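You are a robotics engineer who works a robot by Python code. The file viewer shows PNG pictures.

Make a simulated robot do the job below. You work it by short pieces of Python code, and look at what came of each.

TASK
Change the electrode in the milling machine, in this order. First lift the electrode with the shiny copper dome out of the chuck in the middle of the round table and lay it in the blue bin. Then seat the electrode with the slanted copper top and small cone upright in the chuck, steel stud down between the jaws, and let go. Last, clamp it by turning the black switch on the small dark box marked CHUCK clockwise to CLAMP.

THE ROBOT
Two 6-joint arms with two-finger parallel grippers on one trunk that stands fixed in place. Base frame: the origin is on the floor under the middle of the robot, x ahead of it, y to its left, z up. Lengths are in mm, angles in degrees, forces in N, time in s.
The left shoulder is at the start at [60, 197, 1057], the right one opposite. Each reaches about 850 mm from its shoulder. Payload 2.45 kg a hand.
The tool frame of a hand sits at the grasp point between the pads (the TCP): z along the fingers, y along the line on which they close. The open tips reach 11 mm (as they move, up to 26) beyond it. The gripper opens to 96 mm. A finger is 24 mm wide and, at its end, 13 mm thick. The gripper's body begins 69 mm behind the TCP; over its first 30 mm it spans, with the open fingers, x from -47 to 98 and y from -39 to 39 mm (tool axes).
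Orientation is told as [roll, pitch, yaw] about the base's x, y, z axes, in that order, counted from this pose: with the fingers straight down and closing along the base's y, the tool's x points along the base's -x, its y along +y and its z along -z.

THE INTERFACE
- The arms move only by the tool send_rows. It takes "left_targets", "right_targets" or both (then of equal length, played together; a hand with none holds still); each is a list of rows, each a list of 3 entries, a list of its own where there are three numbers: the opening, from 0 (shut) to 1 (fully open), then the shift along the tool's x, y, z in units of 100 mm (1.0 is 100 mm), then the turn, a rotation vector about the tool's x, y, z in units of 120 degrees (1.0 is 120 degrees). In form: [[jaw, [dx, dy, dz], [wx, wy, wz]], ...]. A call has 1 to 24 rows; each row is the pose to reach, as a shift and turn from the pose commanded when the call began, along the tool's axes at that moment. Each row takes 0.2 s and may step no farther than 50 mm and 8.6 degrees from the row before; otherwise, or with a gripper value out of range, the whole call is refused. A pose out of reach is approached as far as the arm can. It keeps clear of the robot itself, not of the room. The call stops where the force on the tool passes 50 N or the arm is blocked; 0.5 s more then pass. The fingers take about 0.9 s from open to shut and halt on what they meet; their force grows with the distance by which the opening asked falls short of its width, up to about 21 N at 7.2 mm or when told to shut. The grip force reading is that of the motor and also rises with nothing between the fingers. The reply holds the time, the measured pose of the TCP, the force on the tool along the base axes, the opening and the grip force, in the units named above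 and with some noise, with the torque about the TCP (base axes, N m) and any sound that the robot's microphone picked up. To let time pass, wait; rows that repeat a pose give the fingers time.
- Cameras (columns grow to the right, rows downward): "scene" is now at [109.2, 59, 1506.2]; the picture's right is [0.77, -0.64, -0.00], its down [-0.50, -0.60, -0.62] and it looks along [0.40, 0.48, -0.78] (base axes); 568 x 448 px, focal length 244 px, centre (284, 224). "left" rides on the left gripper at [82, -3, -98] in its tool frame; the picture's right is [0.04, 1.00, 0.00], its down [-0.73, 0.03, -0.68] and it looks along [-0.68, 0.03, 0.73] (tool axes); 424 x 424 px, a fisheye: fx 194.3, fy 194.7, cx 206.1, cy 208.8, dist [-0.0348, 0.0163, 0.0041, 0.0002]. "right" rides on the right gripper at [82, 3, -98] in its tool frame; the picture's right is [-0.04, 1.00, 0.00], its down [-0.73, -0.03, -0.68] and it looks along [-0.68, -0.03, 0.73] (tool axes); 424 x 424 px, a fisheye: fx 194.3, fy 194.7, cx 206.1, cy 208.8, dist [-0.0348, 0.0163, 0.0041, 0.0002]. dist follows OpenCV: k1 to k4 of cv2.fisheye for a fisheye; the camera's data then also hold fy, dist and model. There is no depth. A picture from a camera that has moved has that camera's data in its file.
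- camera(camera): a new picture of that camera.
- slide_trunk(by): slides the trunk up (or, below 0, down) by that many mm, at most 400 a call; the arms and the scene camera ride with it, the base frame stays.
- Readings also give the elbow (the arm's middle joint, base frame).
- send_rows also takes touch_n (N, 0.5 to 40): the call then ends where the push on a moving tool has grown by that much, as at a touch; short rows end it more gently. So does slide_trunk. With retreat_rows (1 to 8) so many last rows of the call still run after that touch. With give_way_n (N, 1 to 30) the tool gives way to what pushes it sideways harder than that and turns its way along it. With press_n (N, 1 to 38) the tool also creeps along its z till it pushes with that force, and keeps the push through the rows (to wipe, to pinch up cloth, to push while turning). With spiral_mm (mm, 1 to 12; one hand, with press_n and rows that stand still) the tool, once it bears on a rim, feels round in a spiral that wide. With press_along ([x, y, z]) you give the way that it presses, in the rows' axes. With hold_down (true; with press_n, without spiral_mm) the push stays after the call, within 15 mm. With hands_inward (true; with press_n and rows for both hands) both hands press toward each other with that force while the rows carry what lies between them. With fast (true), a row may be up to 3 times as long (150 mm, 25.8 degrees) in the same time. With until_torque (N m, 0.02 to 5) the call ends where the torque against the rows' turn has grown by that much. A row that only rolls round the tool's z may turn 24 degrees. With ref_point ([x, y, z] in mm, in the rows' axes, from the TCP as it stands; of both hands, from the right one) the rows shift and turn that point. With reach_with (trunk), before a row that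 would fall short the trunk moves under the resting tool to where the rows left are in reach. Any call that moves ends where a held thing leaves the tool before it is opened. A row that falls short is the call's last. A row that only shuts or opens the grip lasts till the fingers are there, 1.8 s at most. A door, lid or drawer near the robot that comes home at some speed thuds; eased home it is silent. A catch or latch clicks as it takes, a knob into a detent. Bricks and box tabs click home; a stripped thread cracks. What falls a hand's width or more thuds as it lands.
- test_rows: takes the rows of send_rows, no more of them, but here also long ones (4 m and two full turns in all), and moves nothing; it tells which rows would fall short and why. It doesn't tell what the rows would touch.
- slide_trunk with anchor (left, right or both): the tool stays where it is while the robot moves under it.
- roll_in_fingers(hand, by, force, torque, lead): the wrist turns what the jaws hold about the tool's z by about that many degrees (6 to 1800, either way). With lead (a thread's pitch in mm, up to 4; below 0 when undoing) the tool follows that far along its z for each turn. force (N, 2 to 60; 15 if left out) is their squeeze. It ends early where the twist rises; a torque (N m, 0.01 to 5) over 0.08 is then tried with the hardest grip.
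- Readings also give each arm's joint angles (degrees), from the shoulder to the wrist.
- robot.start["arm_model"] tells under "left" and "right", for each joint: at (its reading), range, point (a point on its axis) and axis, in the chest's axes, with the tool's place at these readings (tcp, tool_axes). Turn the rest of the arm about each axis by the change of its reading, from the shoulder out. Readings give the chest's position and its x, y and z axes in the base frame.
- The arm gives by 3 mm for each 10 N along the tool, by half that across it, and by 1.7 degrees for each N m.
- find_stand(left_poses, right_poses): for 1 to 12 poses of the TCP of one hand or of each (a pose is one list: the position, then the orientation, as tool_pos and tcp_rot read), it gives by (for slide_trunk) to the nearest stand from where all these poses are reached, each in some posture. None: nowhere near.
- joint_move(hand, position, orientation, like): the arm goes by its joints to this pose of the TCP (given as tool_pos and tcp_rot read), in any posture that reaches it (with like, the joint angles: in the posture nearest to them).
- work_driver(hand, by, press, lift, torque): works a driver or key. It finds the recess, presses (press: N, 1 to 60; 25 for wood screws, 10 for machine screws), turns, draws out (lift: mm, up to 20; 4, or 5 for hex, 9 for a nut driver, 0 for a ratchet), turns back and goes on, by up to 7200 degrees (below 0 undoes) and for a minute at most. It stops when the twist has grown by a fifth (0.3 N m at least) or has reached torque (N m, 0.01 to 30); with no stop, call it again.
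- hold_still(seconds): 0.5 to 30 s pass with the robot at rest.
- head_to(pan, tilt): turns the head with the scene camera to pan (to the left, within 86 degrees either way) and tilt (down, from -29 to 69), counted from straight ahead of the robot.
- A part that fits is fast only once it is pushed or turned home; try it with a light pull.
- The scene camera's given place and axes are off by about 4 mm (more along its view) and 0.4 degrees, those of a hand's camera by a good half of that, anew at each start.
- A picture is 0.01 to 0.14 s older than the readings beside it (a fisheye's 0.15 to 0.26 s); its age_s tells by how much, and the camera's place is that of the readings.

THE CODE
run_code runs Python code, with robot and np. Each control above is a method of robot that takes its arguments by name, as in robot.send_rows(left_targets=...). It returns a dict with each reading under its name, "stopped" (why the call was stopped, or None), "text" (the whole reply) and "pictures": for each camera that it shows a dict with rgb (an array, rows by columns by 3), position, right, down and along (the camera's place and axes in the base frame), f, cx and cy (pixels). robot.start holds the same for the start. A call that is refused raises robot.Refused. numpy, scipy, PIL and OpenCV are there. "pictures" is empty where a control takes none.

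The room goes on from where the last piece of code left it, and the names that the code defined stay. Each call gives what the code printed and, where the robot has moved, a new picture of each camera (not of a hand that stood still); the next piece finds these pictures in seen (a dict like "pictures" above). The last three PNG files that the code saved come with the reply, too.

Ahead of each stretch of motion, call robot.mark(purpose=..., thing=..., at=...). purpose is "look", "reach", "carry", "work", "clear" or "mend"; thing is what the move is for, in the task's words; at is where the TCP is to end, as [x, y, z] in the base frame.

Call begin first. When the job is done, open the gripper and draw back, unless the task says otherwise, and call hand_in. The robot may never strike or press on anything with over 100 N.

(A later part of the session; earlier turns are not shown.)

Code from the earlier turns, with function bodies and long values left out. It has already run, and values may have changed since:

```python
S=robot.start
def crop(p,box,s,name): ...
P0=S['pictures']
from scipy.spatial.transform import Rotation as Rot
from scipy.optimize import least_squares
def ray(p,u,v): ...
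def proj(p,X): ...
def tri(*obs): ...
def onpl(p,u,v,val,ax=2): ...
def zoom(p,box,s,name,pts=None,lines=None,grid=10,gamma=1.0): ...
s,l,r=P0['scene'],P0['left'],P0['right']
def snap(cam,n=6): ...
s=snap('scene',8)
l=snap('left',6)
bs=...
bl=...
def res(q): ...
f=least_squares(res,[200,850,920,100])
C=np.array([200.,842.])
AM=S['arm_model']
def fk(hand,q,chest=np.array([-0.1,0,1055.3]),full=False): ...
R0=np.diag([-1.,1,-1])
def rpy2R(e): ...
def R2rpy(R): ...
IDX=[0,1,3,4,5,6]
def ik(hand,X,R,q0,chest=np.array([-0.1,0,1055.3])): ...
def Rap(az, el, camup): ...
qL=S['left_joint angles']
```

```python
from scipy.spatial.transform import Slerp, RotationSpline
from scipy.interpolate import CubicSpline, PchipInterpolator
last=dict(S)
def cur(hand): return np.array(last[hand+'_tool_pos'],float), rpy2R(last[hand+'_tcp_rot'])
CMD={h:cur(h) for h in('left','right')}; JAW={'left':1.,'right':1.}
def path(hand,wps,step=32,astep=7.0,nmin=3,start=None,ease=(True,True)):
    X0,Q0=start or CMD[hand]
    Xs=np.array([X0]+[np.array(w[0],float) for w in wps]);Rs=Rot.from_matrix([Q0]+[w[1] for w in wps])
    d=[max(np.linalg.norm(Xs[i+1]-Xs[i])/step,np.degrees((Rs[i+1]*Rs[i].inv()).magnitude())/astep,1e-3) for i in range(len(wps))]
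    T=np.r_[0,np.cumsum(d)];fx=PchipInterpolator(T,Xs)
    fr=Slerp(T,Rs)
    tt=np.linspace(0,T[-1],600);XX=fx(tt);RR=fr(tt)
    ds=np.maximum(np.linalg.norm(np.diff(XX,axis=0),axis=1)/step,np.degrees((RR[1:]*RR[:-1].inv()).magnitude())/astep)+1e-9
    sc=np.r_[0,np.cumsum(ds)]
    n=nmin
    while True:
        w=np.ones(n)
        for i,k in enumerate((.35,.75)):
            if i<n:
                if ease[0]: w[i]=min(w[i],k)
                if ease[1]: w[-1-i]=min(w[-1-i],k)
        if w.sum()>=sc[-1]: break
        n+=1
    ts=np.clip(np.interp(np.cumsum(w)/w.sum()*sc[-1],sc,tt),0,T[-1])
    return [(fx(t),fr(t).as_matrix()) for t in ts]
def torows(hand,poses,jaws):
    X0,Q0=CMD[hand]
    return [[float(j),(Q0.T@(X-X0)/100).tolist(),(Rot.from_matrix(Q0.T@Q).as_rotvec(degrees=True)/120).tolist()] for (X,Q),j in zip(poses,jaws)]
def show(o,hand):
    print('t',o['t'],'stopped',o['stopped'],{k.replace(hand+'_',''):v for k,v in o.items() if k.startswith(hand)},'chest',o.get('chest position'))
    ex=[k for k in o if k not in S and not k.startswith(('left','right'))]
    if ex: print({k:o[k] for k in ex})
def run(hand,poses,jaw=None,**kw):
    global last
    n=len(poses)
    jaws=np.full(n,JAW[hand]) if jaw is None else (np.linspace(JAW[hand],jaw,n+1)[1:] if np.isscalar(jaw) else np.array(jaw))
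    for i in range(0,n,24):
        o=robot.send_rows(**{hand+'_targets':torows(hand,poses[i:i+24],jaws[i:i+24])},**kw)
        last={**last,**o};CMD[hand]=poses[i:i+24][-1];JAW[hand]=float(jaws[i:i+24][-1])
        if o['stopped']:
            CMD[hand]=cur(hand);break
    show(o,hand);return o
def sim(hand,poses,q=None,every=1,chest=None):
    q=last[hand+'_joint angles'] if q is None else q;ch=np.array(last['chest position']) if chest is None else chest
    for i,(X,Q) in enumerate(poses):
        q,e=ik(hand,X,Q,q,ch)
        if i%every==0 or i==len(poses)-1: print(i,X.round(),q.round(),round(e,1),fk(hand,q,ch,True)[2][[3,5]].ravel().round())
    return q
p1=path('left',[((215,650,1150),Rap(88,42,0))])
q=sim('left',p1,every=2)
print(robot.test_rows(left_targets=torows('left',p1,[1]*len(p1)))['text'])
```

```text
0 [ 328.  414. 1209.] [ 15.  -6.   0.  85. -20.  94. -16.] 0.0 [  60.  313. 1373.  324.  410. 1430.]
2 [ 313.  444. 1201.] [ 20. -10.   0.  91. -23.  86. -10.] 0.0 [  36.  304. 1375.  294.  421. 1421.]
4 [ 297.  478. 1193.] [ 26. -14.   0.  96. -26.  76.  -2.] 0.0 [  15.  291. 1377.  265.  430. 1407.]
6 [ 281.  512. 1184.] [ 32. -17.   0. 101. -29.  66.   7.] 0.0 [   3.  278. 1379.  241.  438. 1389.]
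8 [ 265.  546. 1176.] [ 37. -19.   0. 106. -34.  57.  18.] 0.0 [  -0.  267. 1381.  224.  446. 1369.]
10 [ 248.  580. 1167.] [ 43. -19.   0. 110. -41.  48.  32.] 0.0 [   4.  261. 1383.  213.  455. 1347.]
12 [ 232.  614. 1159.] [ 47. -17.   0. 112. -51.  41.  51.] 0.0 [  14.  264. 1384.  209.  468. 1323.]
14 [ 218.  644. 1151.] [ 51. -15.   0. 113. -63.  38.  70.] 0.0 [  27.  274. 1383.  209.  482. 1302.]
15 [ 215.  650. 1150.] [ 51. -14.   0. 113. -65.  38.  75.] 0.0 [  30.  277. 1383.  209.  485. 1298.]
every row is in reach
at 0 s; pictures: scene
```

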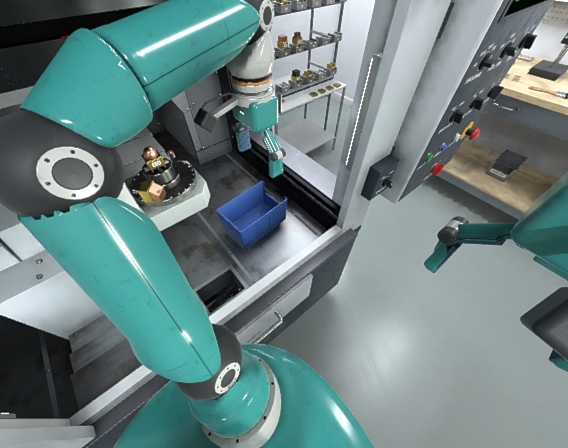

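```python
robot.mark(purpose='reach',thing='electrode with the shiny copper dome',at=[200,842,1020])
p1=path('left',[((208,670,1140),Rap(88,42,0))])
o=run('left',p1)
L1=snap('left');S1=snap('scene',3)
zoom(L1,(0,0,424,424),3,'a.png',grid=20,gamma=.8)
zoom(L1,(130,60,280,180),8,'b.png',gamma=.7)
```

```text
t 3.7 stopped None {'tool_pos': [206.1, 669.2, 1138.8], 'tcp_rot': [-0.2, -48.1, 88.0], 'wrist_force': [0.2, -0.5, 1.1], 'wrist_torque': [-0.02, 0.0, 0.03], 'gripper_width': 95.8, 'finger_force': 0.1, 'joint angles': [56.1, -12.0, 0.0, 111.2, -63.9, 33.4, 72.2], 'elbow': [42.6, 286.3, 1384.0], "left joints allow a turn about the tool's z of": [240.0, -100.0]} chest [-0.3, -0.1, 1055.3]
at 4 s; pictures: scene, left, a.png, b.png
```

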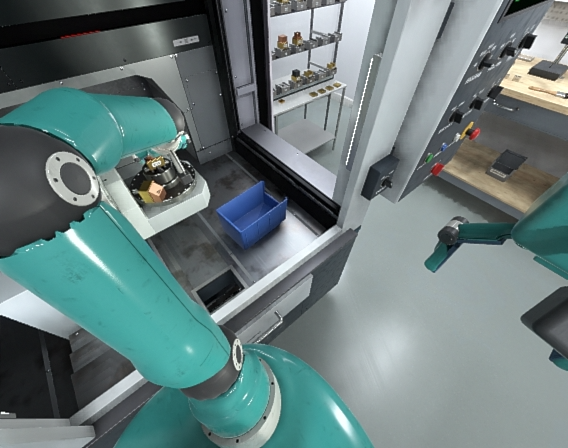

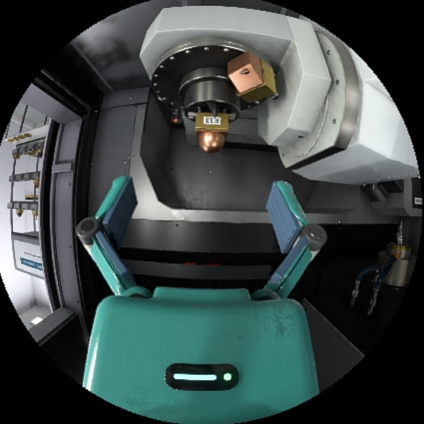

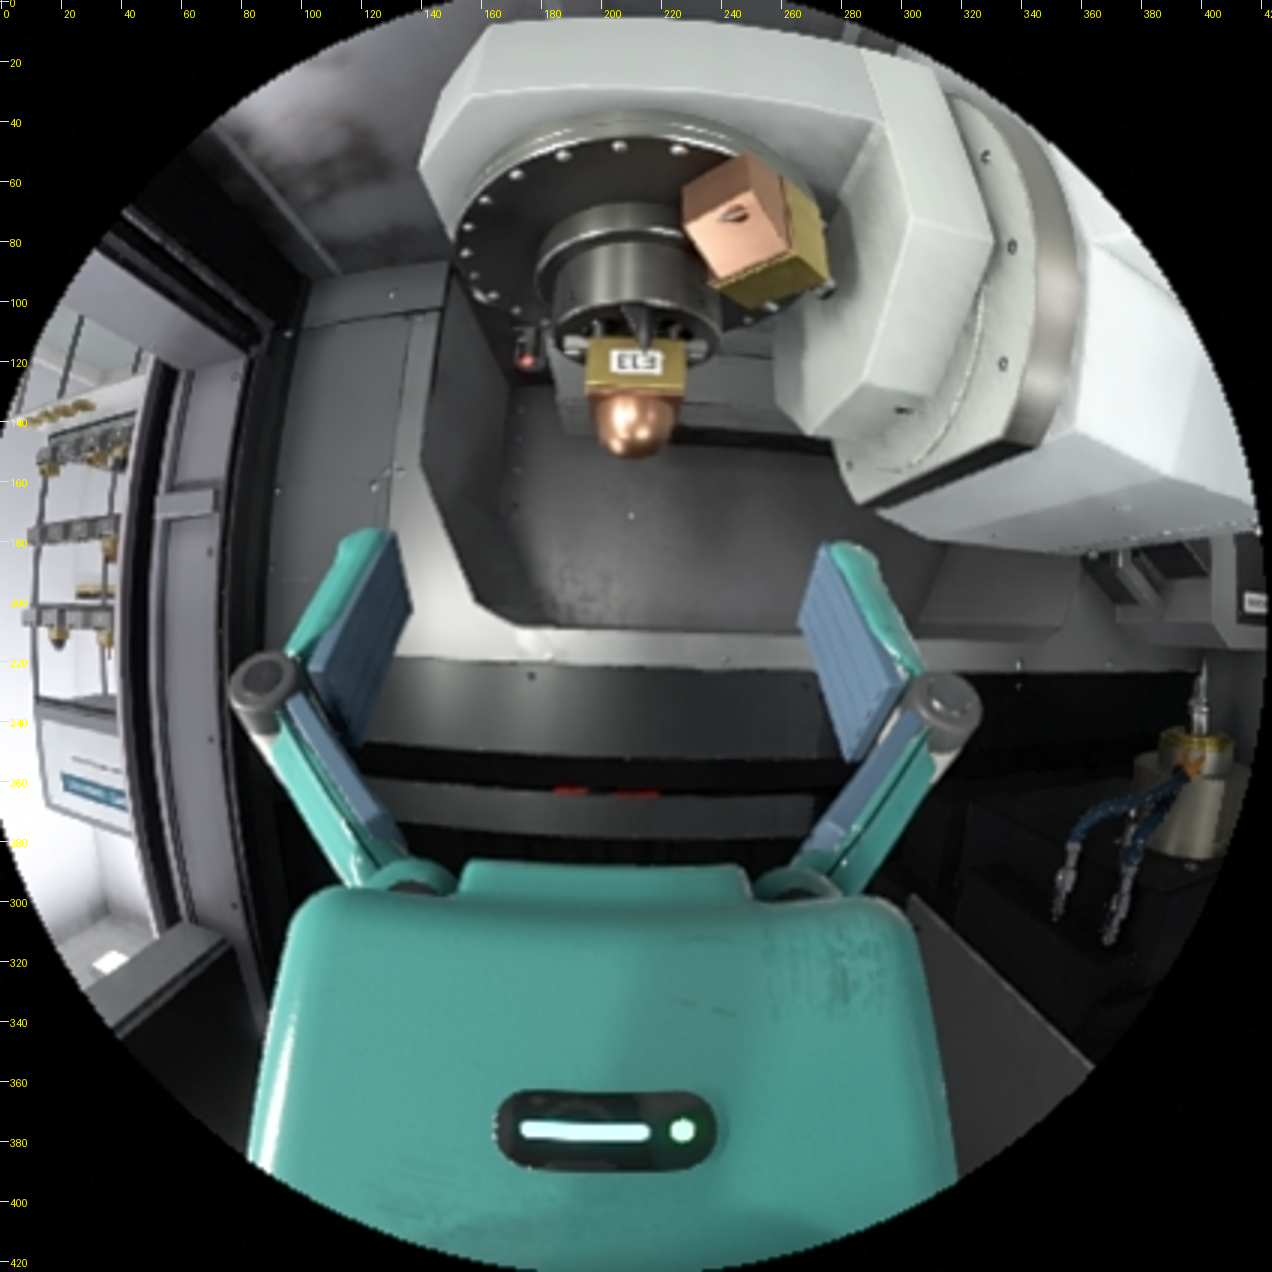

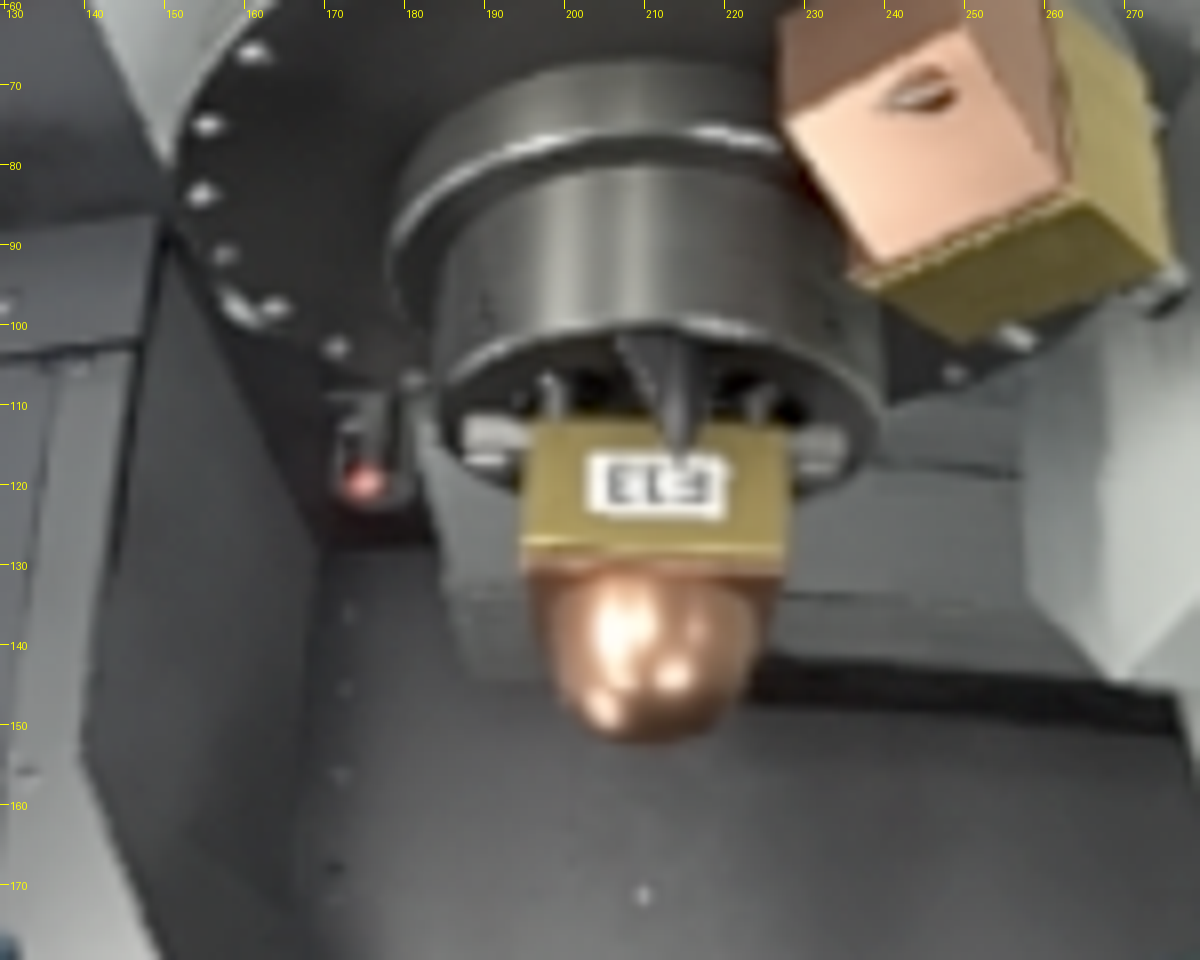

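```python
zoom(L1,(215,40,295,115),14,'a.png',gamma=.7,grid=5)
zoom(L1,(175,90,250,160),15,'b.png',gamma=.55,grid=5)
print(L1['position'])
def blob(p,u,v,r=2):
    g=p['rgb'].astype(float).mean(2)
    for _ in range(3):
        u0,v0=int(round(u)),int(round(v));w=g[v0-r:v0+r+1,u0-r:u0+r+1];w=np.clip(w-(w.min()+.35*(w.max()-w.min())),0,None)
        yy,xx=np.mgrid[v0-r:v0+r+1,u0-r:u0+r+1];u,v=(w*xx).sum()/w.sum(),(w*yy).sum()/w.sum()
    return u,v
b1=[blob(L1,*b) for b in [(226,49.5),(206,48.3),(187,51.3),(171.7,57.7),(161,66),(155.3,75),(154.5,83.7),(157.5,91.3),(163.5,98),(171.5,103),(181,107),(248.7,106.2),(256.5,101.5)]]
for b in b1:
    X=onpl(L1,*b,930.2);print(np.round(b,1),X,np.linalg.norm(X[:2]-C).round(1),np.degrees(np.arctan2(*(X[:2]-C)[::-1])).round(1))
print('red',tri((s,170.5,152),(l,402,134),(L1,175,119.7)))
print('old top +x',tri((s,161.8,156),(L1,194.7,127)),'top -x',tri((s,145.7,163.5),(L1,228,128)))
print('old bot +x',tri((s,164.5,164.3),(L1,196,111.8)),'bot -x',tri((s,150.5,170.3),(L1,228,112.5)))
print('label',tri((s,156,163.2),(L1,211.6,120.3)))
```

```text
[ 207.   544.  1144.7]
[225.4  49.2] [189.58 743.55 930.2 ] 99.0 -96.0
[205.5  48. ] [216.69 742.46 930.2 ] 100.9 -80.5
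[186.7  51. ] [242.78 748.49 930.2 ] 102.8 -65.4
[171.4  57.5] [266.52 761.16 930.2 ] 104.7 -50.6
[160.8  65.9] [286.18 779.44 930.2 ] 106.5 -36.0
[155.4  75.2] [300.49 802.89 930.2 ] 107.8 -21.3
[154.7  83.8] [308.14 828.89 930.2 ] 108.9 -6.9
[157.5  91.4] [309.1  855.44 930.2 ] 109.9 7.0
[163.6  98.1] [302.66 882.76 930.2 ] 110.5 21.7
[171.7 103. ] [289.79 905.06 930.2 ] 109.7 35.1
[181.3 107.1] [271.91 925.09 930.2 ] 109.9 49.1
[249.  106.4] [126.41 910.1  930.2 ] 100.3 137.2
[256.8 101.7] [114.71 886.28 930.2 ] 96.1 152.6
red (array([278.68, 921.48, 964.96]), array([3.16, 0.57, 3.71]))
old top +x (array([ 230.39,  837.17, 1017.56]), array([2., 2.])) top -x (array([ 176.05,  839.86, 1014.42]), array([3.23, 3.23]))
old bot +x (array([227.75, 832.5 , 990.04]), array([3.87, 3.87])) bot -x (array([177.57, 835.21, 987.77]), array([2.13, 2.13]))
label (array([ 203.44,  831.75, 1006.07]), array([2.55, 2.55]))
at 4 s; pictures: a.png, b.png
```

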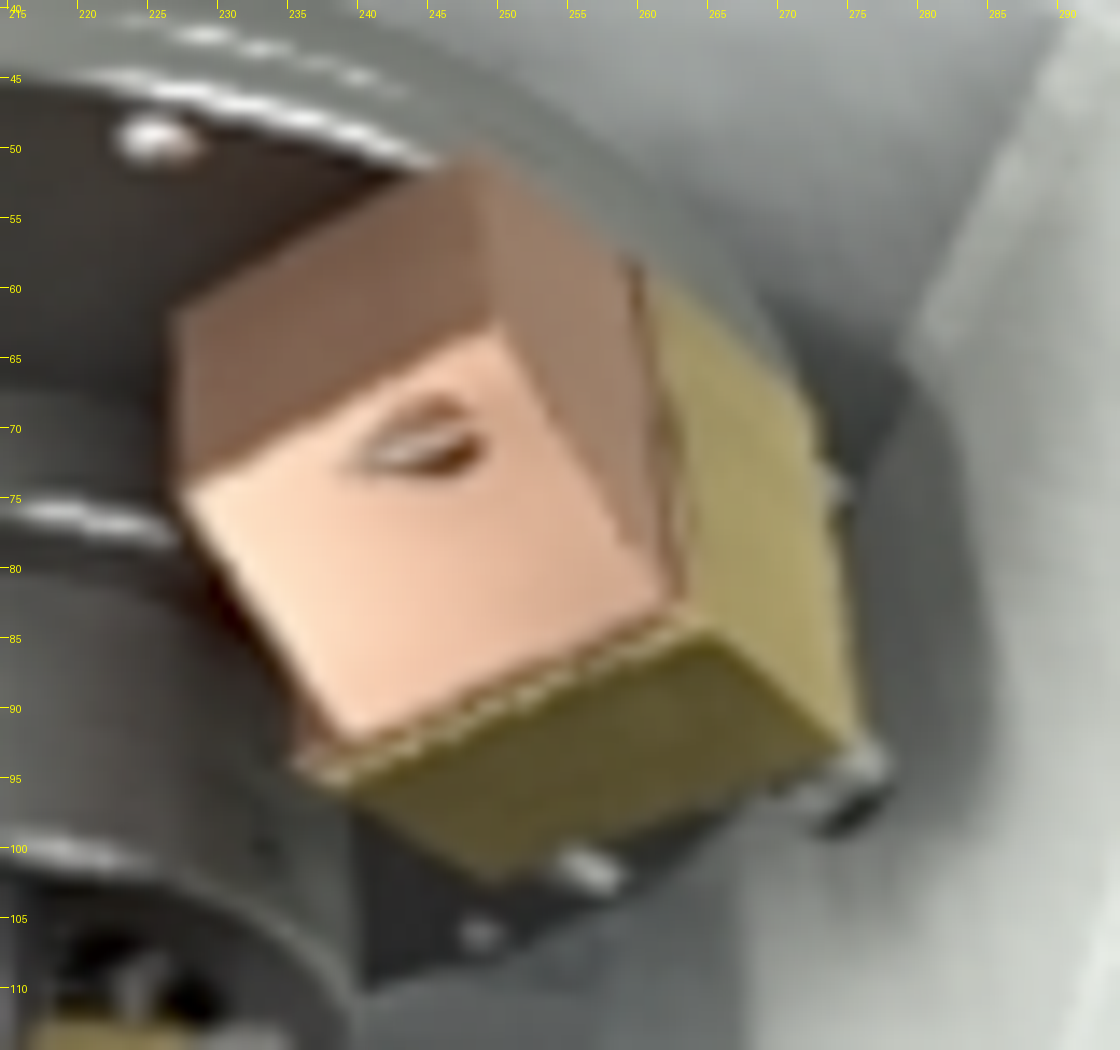

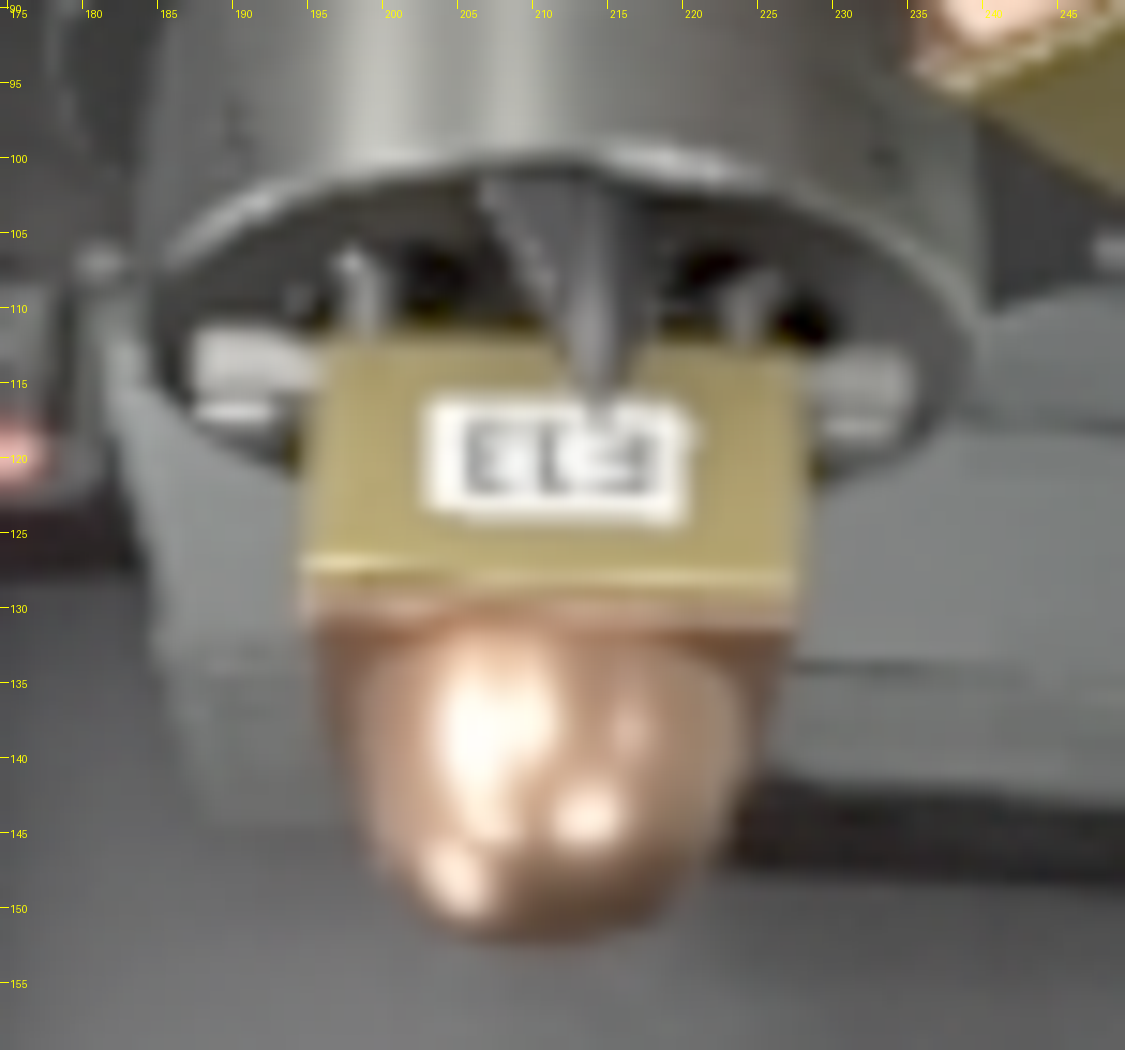

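```python
def corr(p,e):
    q=dict(p);M=np.c_[p['right'],p['down'],p['along']]
    U,_,Vt=np.linalg.svd(M);M=U@Vt
    q['position']=p['position']+M@e[:3];M=M@Rot.from_rotvec(np.radians(e[3:])).as_matrix()
    q['right'],q['down'],q['along']=M.T;return q
PAR={'tx':(202,30),'ty':(843,30),'tz':(930,30),'rb':(103,10),'ph':(6,5),
 'oyaw':(0,10),'ow':(25,5),'oz0':(998,20),'oh':(25,6),
 'nx':(138,30),'ny':(783,30),'nz':(955,20),'nyaw':(-39,15)}
for c,sg in(('s',(4,4,6,.4,.4,.4)),('l',(2.3,2.3,3,.25,.25,.25))):
    for i in range(6): PAR[c+str(i)]=(0,sg[i])
VIEWS={};OBS=[]
def addview(n,p,c):
    VIEWS[n]=(p,c)
    for i in range(6): PAR[n+'_'+str(i)]=(0,(.5,.5,.5,.08,.08,.08)[i])
def V(n,m):
    p,c=VIEWS[n];return corr(p,np.array([m[c+str(i)]+m[n+'_'+str(i)] for i in range(6)]))
def Rz(a): return Rot.from_euler('z',a,degrees=True).as_matrix()
def bolt(k): return lambda m:np.array([m['tx'],m['ty'],m['tz']])+Rz(m['ph']+15*k)@[m['rb'],0,0]
def oldc(i,j,k): return lambda m:np.array([m['tx'],m['ty'],m['oz0']])+Rz(m['oyaw'])@[i*m['ow'],j*m['ow'],k*m['oh']]
def newc(k,i,j): return lambda m:np.array([m['nx'],m['ny'],m['nz']])+Rz(m['nyaw'])@[(k-.5)*m['oh'],i*m['ow'],j*m['ow']]
def free(n,X0):
    for a,x in zip('xyz',X0): PAR.setdefault(n+a,(x,100))
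    return lambda m:np.array([m[n+a] for a in 'xyz'])
def solve(verbose=True):
    K=list(PAR);x0=np.array([PAR[k][0] for k in K],float);sg=np.array([PAR[k][1] for k in K],float)
    def F(x):
        m=dict(zip(K,x));vs={n:V(n,m) for n in VIEWS}
        return np.r_[np.concatenate([(proj(vs[n],fn(m))-uv)/w for n,fn,uv,w in OBS]),(x-x0)/sg]
    f=least_squares(F,x0,x_scale=sg,loss='soft_l1',f_scale=2);cov=np.linalg.inv(f.jac.T@f.jac);m=dict(zip(K,f.x))
    if verbose:
        print('  '.join(f'{k}={v:.2f}±{np.sqrt(c):.1f}' for k,v,c in zip(K,f.x,np.diag(cov)) if '_' not in k))
        print(np.round(np.linalg.norm(f.fun[:2*len(OBS)].reshape(-1,2),axis=1),1))
    return m
addview('S0',s,'s');addview('L0',l,'l');addview('L1',L1,'l')
for k,b in zip([8,9,-7,-6,-5,-4,-3,-2,-1,0,1],bs): OBS.append(('S0',bolt(k),np.array(b),.4))
for k,b in zip(range(-7,4),bl): OBS.append(('L0',bolt(k),np.array(b),.4))
for k,b in zip(list(range(-7,4))+[9,10],b1): OBS.append(('L1',bolt(k),np.array(b),.4))
for n,fn,uv in [('S0',oldc(1,-1,1),(161.8,156)),('S0',oldc(-1,-1,1),(145.7,163.5)),('S0',oldc(1,-1,0),(164.5,164.3)),('S0',oldc(-1,-1,0),(150.5,170.3)),
 ('L1',oldc(1,-1,1),(194.2,127.2)),('L1',oldc(-1,-1,1),(228.3,128.2)),('L1',oldc(1,-1,0),(195.6,111.5)),('L1',oldc(-1,-1,0),(228.2,112.5)),
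 ('S0',newc(0,-1,1),(138,190.5)),('S0',newc(1,-1,1),(146.7,190.7)),('S0',newc(1,1,1),(151.5,180)),('S0',newc(0,1,1),(143.7,180.5)),('S0',newc(0,-1,-1),(145,202.3)),('S0',newc(1,-1,-1),(153.5,202.3)),
 ('L1',newc(0,-1,1),(276.3,93.3)),('L1',newc(1,-1,1),(264.8,84.3)),('L1',newc(1,1,1),(238.2,95.7)),('L1',newc(0,1,1),(249.5,102.8)),('L1',newc(0,-1,-1),(272.7,68.5)),('L1',newc(1,-1,-1),(261,59))]:
    OBS.append((n,fn,np.array(uv),.6))
for nm,X0,ob in [('red',(279,930,960),[('S0',170.5,152),('L0',402,134),('L1',175,119.7)]),
  ('cA',(152,735,960),[('S0',158.5,195.5),('L1',250,62.5)]),('cB',(180,765,960),[('S0',162.7,186.2),('L1',227.3,74.8)]),
  ('cC',(135,755,975),[('S0',148,190.5),('L1',262,82)]),('cD',(163,790,975),[('S0',152.7,181.5),('L1',239.3,92.5)]),
  ('cE',(152,735,932),[('S0',161.3,201.7),('L1',248.5,50)]),('cF',(180,765,932),[('S0',166,193),('L1',226.5,62),('L0',377,77.5)])]:
    fn=free(nm,X0)
    for n,u,v in ob: OBS.append((n,fn,np.array([u,v]),.6))
m=solve()
```

```text
tx=203.07±1.5  ty=847.23±4.0  tz=930.02±3.5  rb=103.49±1.0  ph=5.75±0.2  oyaw=-1.30±1.1  ow=25.17±0.4  oz0=998.48±2.9  oh=28.06±0.7  nx=138.17±1.8  ny=785.70±3.8  nz=956.07±3.4  nyaw=-39.12±0.9  s0=-0.48±3.2  s1=-1.50±3.2  s2=-0.07±5.0  s3=0.04±0.2  s4=0.03±0.2  s5=0.19±0.3  l0=1.96±1.5  l1=0.95±2.0  l2=0.88±1.6  l3=-0.03±0.2  l4=0.05±0.2  l5=0.23±0.2  redx=282.44±2.5  redy=941.69±10.8  redz=955.74±6.5  cAx=155.45±2.1  cAy=739.54±6.6  cAz=959.63±6.4  cBx=182.48±1.8  cBy=768.85±10.6  cBz=962.20±8.8  cCx=137.03±2.3  cCy=757.35±6.3  cCz=978.46±5.3  cDx=163.90±2.0  cDy=786.65±8.7  cDz=981.06±6.3  cEx=154.07±2.1  cEy=744.88±6.5  cEz=927.97±6.9  cFx=181.47±1.9  cFy=792.89±9.8  cFz=914.78±9.1
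[ 0.6  0.5  0.4  0.4  0.5  0.4  0.7  0.6  0.1  0.5  0.3  0.6  0.8  0.7  0.3  0.4  0.8  0.2  1.1  0.4  0.4  0.7  0.6  0.3  0.1  0.2  0.4  0.2  0.3
  0.1  0.9  0.4  0.3  0.6  2.3  1.6  1.6  1.6  0.5  1.1  0.6  0.2  0.7  1.   0.3  0.7  1.2  0.5  0.4  0.5  0.4  1.   0.4  0.9  0.6  0.5  0.1  0.4
  0.3  0.1  0.4  0.2  0.7  0.3  0.3  0.1  0.4  0.2  1.4  1.6 10. ]
at 4 s; pictures: none, as the robot has not moved
```

```python
OBS.pop()
robot.mark(purpose='reach',thing='electrode with the shiny copper dome',at=[203,847,1022])
p2=path('left',[((204,788,1064),Rap(89,35,0))],step=26)
sim('left',p2,every=3)
o=run('left',p2,jaw=.82)
L2=snap('left')
zoom(L2,(140,40,320,200),7,'a.png',gamma=.7)
zoom(L2,(160,90,260,190),12,'b.png',gamma=.55,grid=5)
print(L2['position'])
```

```text
0 [ 208.  677. 1136.] [ 57. -11.   0. 111. -66.  33.  74.] 0.0 [  45.  291. 1380.  202.  511. 1283.]
3 [ 206.  729. 1102.] [ 63.  -2.   0. 107. -79.  25.  86.] 0.0 [  70.  332. 1365.  202.  556. 1240.]
6 [ 204.  781. 1068.] [ 67.   7.   0. 101. -96.  22. 102.] 0.0 [  90.  377. 1340.  201.  601. 1197.]
7 [ 204.  788. 1064.] [ 67.   9.   0. 100. -98.  21. 104.] 0.0 [  92.  383. 1336.  201.  606. 1191.]
t 6.8 stopped None {'tool_pos': [204.3, 788.2, 1064.1], 'tcp_rot': [-0.2, -55.2, 89.0], 'wrist_force': [0.5, 0.2, -0.2], 'wrist_torque': [0.02, 0.03, 0.0], 'gripper_width': 77.4, 'finger_force': 0.0, 'joint angles': [67.5, 8.3, 0.0, 100.6, -97.6, 20.9, 103.6], 'elbow': [94.2, 381.9, 1336.8], "left joints allow a turn about the tool's z of": [270.0, -70.0]} chest [-0.2, 0.1, 1055.3]
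[ 203.9  661.4 1052.7]
at 7 s; pictures: scene, left, a.png, b.png
```

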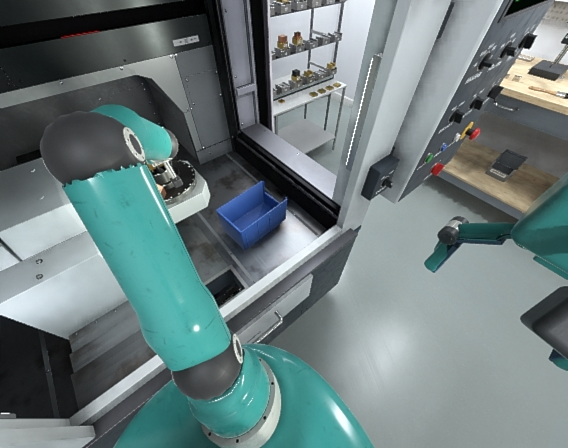

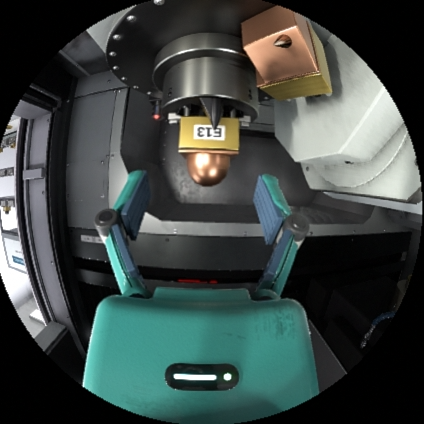

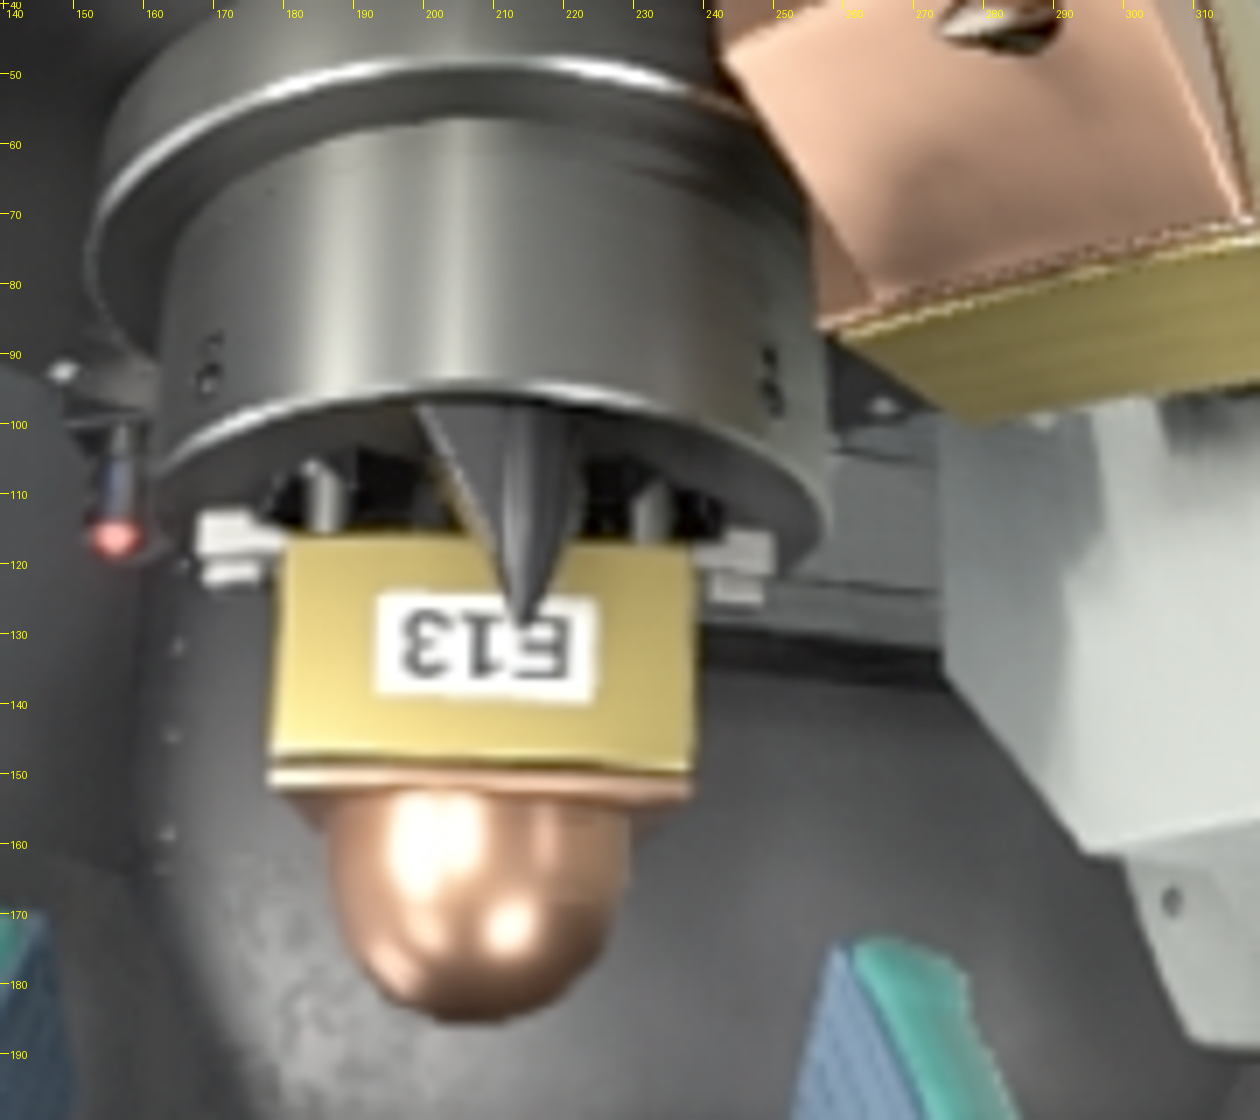

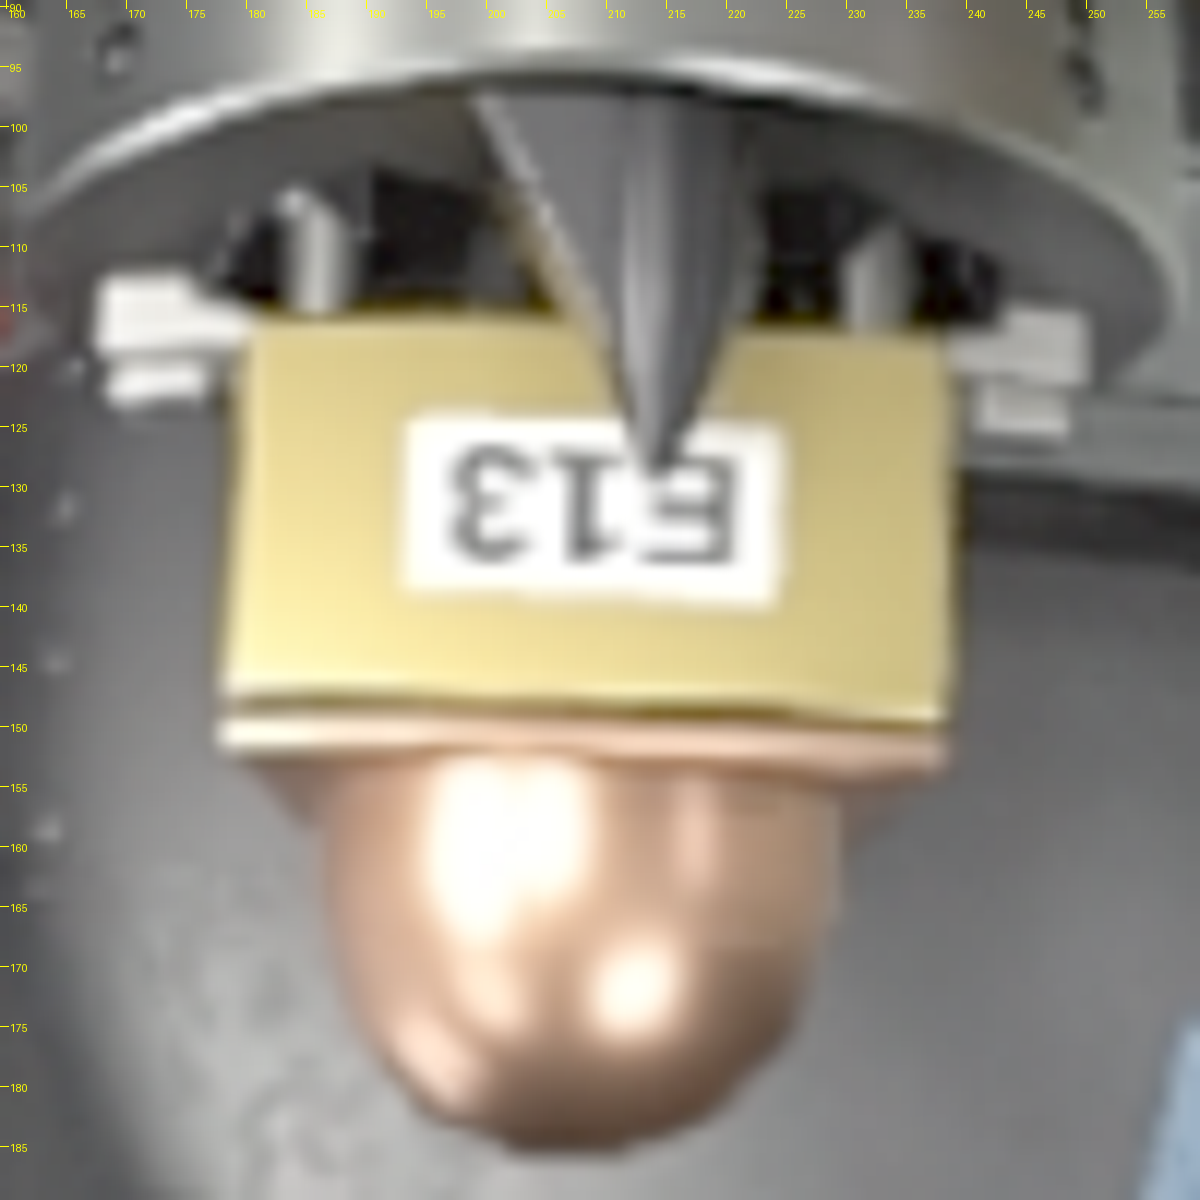

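```python
zoom(L2,(235,0,345,110),11,'a.png',gamma=.8,grid=5)
zoom(L2,(85,160,325,310),5,'b.png',gamma=.8,grid=10)
zoom(L2,(95,0,200,130),9,'c.png',gamma=.6,grid=10)
```

```text
at 7 s; pictures: a.png, b.png, c.png
```

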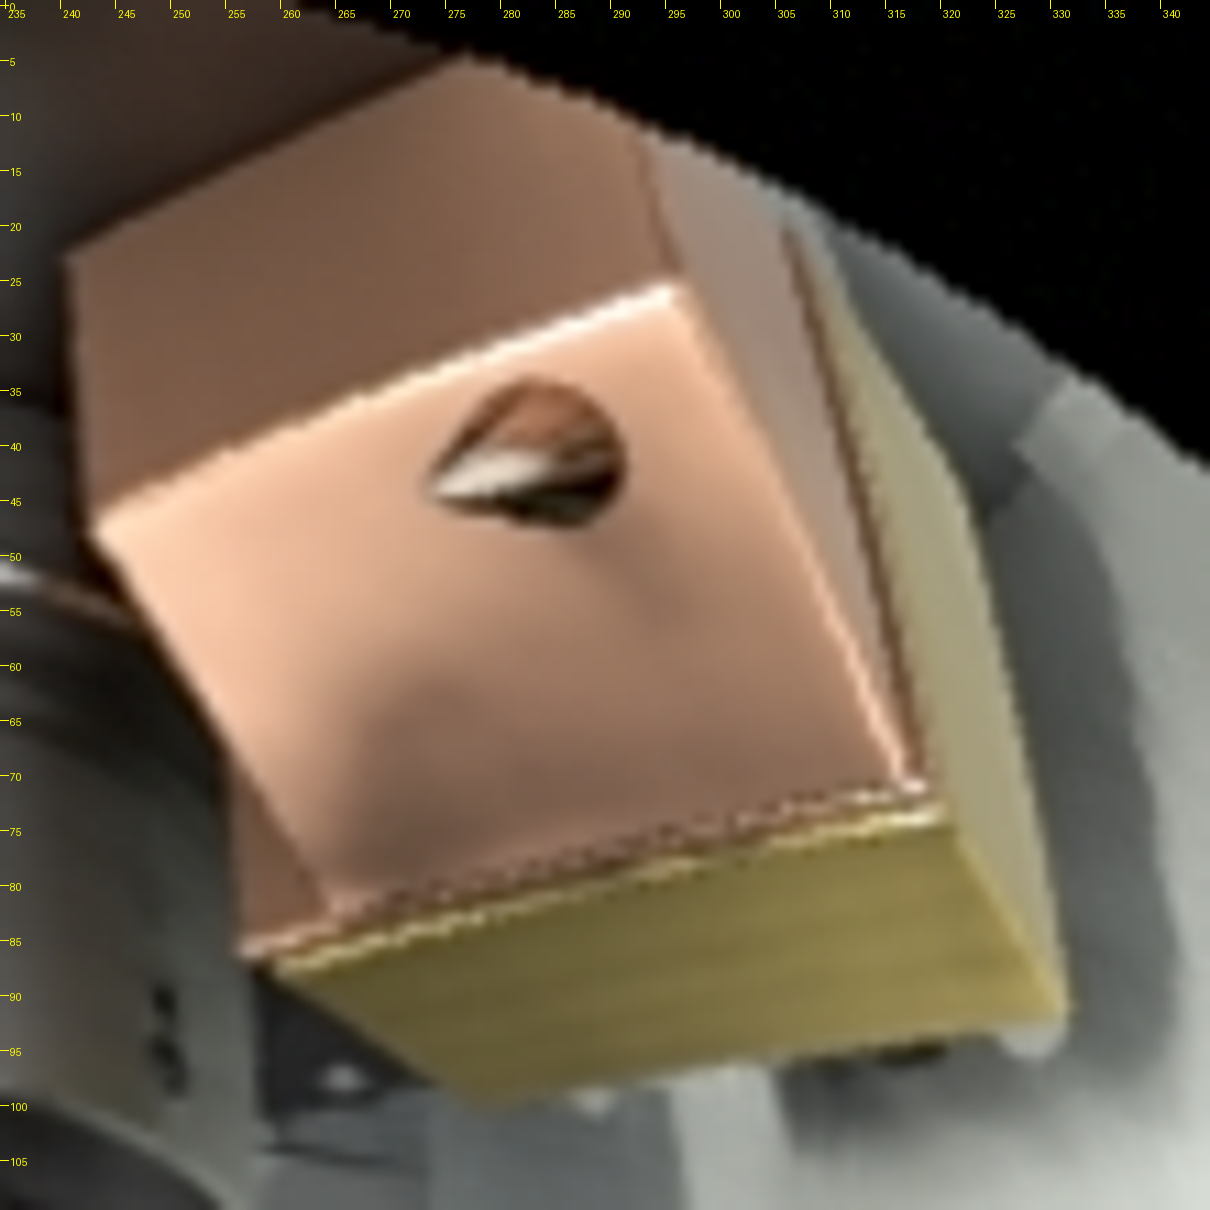

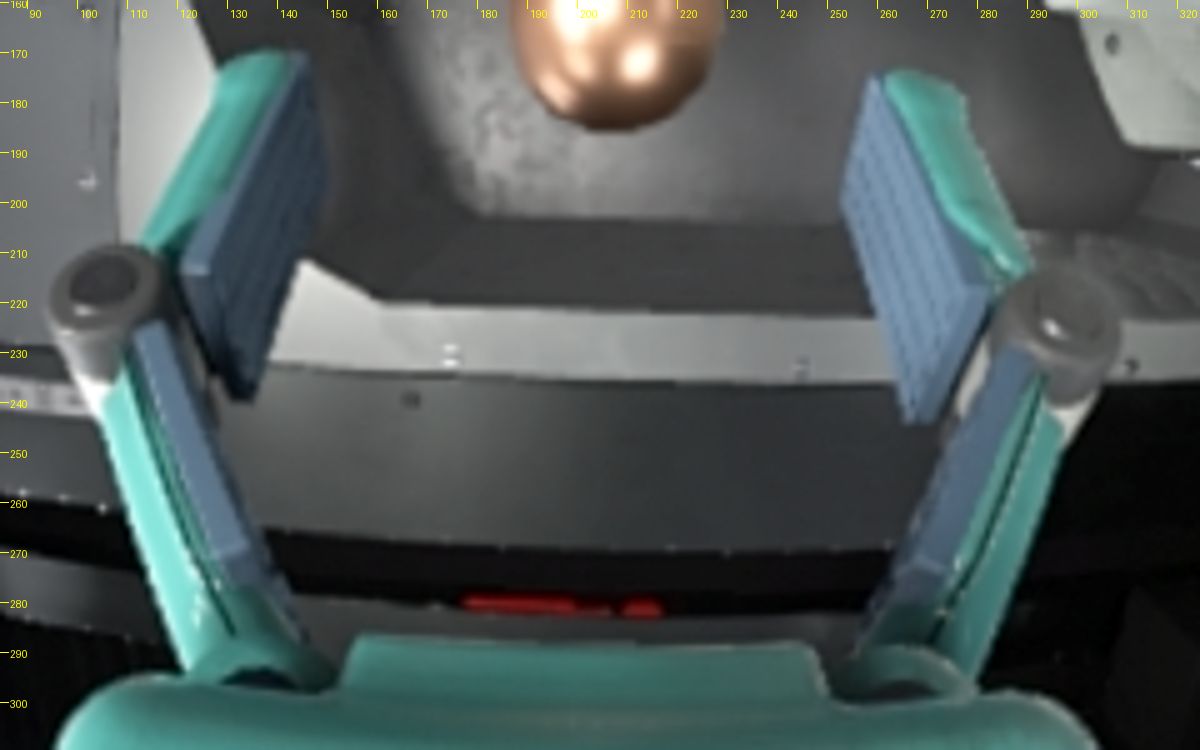

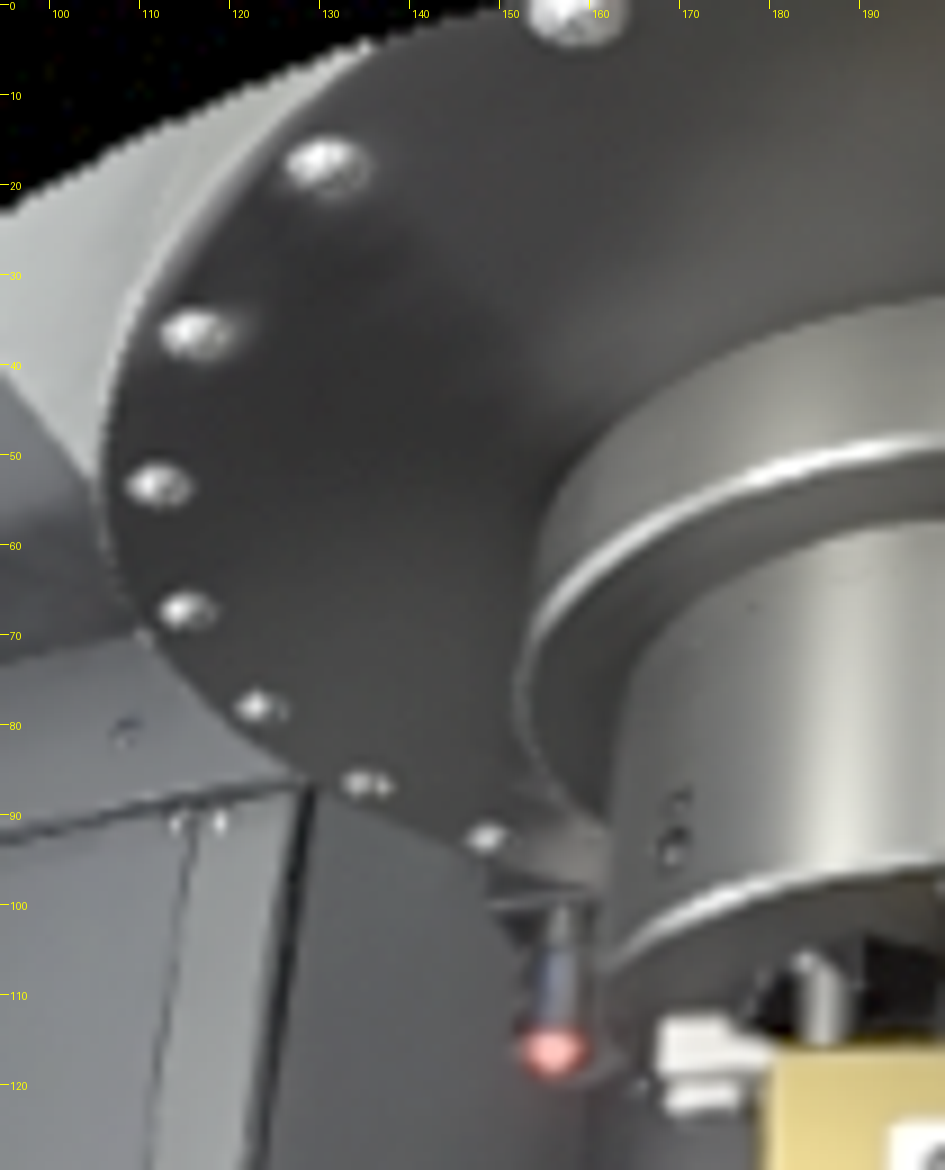

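```python
addview('L2',L2,'l')
PAR.update({'odx':(0,3),'ody':(0,3),'pw':(11,2),'pz1':(18,5),'pz0':(-20,8)})
def oldc(i,j,k): return lambda m:np.array([m['tx']+m['odx'],m['ty']+m['ody'],m['oz0']])+Rz(m['oyaw'])@[i*m['ow'],j*m['ow'],k*m['oh']]
for i,(n,a,uv) in enumerate([('S0',(1,-1,1),(161.8,156)),('S0',(-1,-1,1),(145.7,163.5)),('S0',(1,-1,0),(164.5,164.3)),('S0',(-1,-1,0),(150.5,170.3)),
 ('L1',(1,-1,1),(194.2,127.6)),('L1',(-1,-1,1),(228.,128.7)),('L1',(1,-1,0),(195.6,111.5)),('L1',(-1,-1,0),(228.2,112.5))]):
    OBS[35+i]=(n,oldc(*a),np.array(uv),.7 if n=='S0' else .5)
for k,b in zip(range(-5,3),[(158.7,1.2),(131,18.2),(116.8,36.8),(112.2,53.4),(115.3,67.2),(123.5,78),(135.2,86.5),(148.6,92.5)]): OBS.append(('L2',bolt(k),np.array(b),.5))
OBS.append(('L2',bolt(9),np.array([265.6,97.6]),.5))
for fn,uv in [(oldc(1,-1,1),(177.7,148)),(oldc(-1,-1,1),(238.6,150)),(oldc(1,-1,0),(180,115.7)),(oldc(-1,-1,0),(239,117.7)),
  (newc(0,-1,1),(331.7,92.3)),(newc(1,-1,1),(320.3,73)),(newc(1,1,1),(258.7,87.5)),(newc(0,1,1),(277,101)),(newc(0,-1,-1),(322,43)),
  (free('red',[0]*3),(156,116.3)),(free('cA',[0]*3),(296.5,25)),(free('cB',[0]*3),(242.3,47.8)),(free('cC',[0]*3),(317,70.3)),(free('cD',[0]*3),(264.5,81.5)),(free('cF',[0]*3),(240.3,22.7))]:
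    OBS.append(('L2',fn,np.array(uv),.6))
X2,Q2=cur('left')
def pad(X,Q,w,i,j,k,z1='pz1',z0='pz0'): return lambda m:X+Q@[i*m['pw'],j*w/2,m[z1] if k else m[z0]]
for a,uv in [((1,-1,1),(146,170.3)),((1,1,1),(258.5,174.5)),((-1,-1,1),(150.5,196)),((-1,1,1),(252.3,199.8)),((1,-1,0),(126,214)),((1,1,0),(277.5,218)),((-1,-1,0),(135,239.7)),((-1,1,0),(265.5,244.3))]:
    OBS.append(('L2',pad(X2,Q2,77.4,*a),np.array(uv),.6))
for nm,X0,ob in [('pin',(200,810,1010),[('L1',214.3,117.5),('L2',214,129)]),('cone',(170,745,965),[('L1',238.5,72.7),('L2',273,44)]),
   ('jawP',(242,842,997),[('L1',187.3,115.3),('L2',167.5,119)]),('jawM',(165,842,997),[('L1',235.3,116.7),('L2',250.2,121.7)])]:
    fn=free(nm,X0)
    for n,u,v in ob: OBS.append((n,fn,np.array([u,v]),.6))
m=solve()
v2=V('L2',m)
def circ(c,r,z): return np.array([[c[0]+r*np.cos(t),c[1]+r*np.sin(t),z] for t in np.linspace(0,2*np.pi,73)])
def fitcirc(p,uvs,c):
    f=least_squares(lambda q:[np.min(np.linalg.norm(proj(p,np.array([[c[0]+q[2]+q[0]*np.cos(t),c[1]+q[0]*np.sin(t),q[1]] for t in np.linspace(0,2*np.pi,2000)]))-uv,axis=1)) for uv in uvs],[45,onpl(p,*uvs[0],c[1]-45,1)[2],0]);return f.x,f.fun
Ct=np.array([m['tx'],m['ty']])
print(fitcirc(v2,[(206,94.3),(222,95.7),(182,97.8),(172,101.8),(163,107),(257.3,114),(245,103)],Ct))
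print(fitcirc(v2,[(206,48.6),(223,49.8),(182,51.3),(165,58.5),(155,68),(152,78)],Ct))
```

```text
tx=201.19±0.4  ty=853.18±2.0  tz=926.06±1.5  rb=104.75±0.6  ph=6.06±0.2  oyaw=0.67±1.4  ow=25.53±0.2  oz0=997.17±1.2  oh=29.13±0.4  nx=135.89±0.7  ny=789.40±1.8  nz=952.59±1.4  nyaw=-39.50±0.6  s0=0.60±3.1  s1=-0.75±3.0  s2=-3.06±4.3  s3=0.11±0.2  s4=-0.04±0.2  s5=-0.04±0.2  l0=1.76±0.7  l1=1.85±1.0  l2=2.91±1.1  l3=0.15±0.1  l4=0.36±0.2  l5=0.12±0.1  redx=280.99±1.4  redy=948.63±5.7  redz=952.51±2.9  cAx=153.46±1.1  cAy=742.19±2.4  cAz=957.91±2.5  cBx=180.49±1.1  cBy=773.58±5.8  cBz=959.36±4.9  cCx=135.45±1.3  cCy=757.38±2.4  cCz=978.79±1.9  cDx=161.18±1.2  cDy=791.32±4.2  cDz=976.56±2.8  cEx=152.14±1.5  cEy=747.68±6.1  cEz=925.40±6.4  cFx=180.43±0.9  cFy=775.65±4.9  cFz=928.90±5.2  odx=-0.97±0.7  ody=-2.56±1.8  pw=11.13±0.2  pz1=12.89±1.7  pz0=-29.34±1.6  pinx=196.63±0.5  piny=816.60±5.8  pinz=1011.55±2.1  conex=169.06±1.5  coney=745.77±4.0  conez=976.73±3.7  jawPx=241.46±1.4  jawPy=848.65±7.0  jawPz=992.11±2.9  jawMx=160.06±1.6  jawMy=846.56±7.0  jawMz=992.52±2.8
[0.6 0.5 0.4 0.4 0.4 0.3 0.7 0.6 0.1 0.5 0.3 0.5 0.7 0.6 0.3 0.5 0.8 0.3 1.1 0.4 0.3 0.5 0.7 0.1 0.2 0.4 0.6 0.5 0.4 0.3 0.8 0.4 0.1 1.  1.7 0.7 1.4
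 1.4 0.3 1.1 0.3 0.4 0.4 1.3 0.4 1.1 1.1 0.6 0.  0.7 1.1 1.7 0.3 1.  1.  0.4 0.1 0.3 0.1 0.4 0.2 0.7 0.7 0.6 0.9 1.2 0.4 0.2 0.6 0.6 0.9 0.6 0.8 0.1
 0.3 0.4 0.  1.  1.  0.5 0.4 0.5 0.  0.4 0.7 0.9 0.8 1.3 0.1 0.2 0.3 0.1 0.8 0.2 1.2 1.5 1.6 2.  1.  2.3 2.5 0.5 0.1 0.  0.6 0.2 0.1 0.1 0.3 0.2]
(array([ 47.78, 985.9 ,  -0.86]), array([0.64, 0.35, 0.12, 0.68, 0.23, 0.12, 0.52]))
(array([ 59.28, 945.55,   1.28]), array([0.25, 0.03, 0.18, 0.16, 0.11, 0.01]))
at 7 s; pictures: none, as the robot has not moved
```

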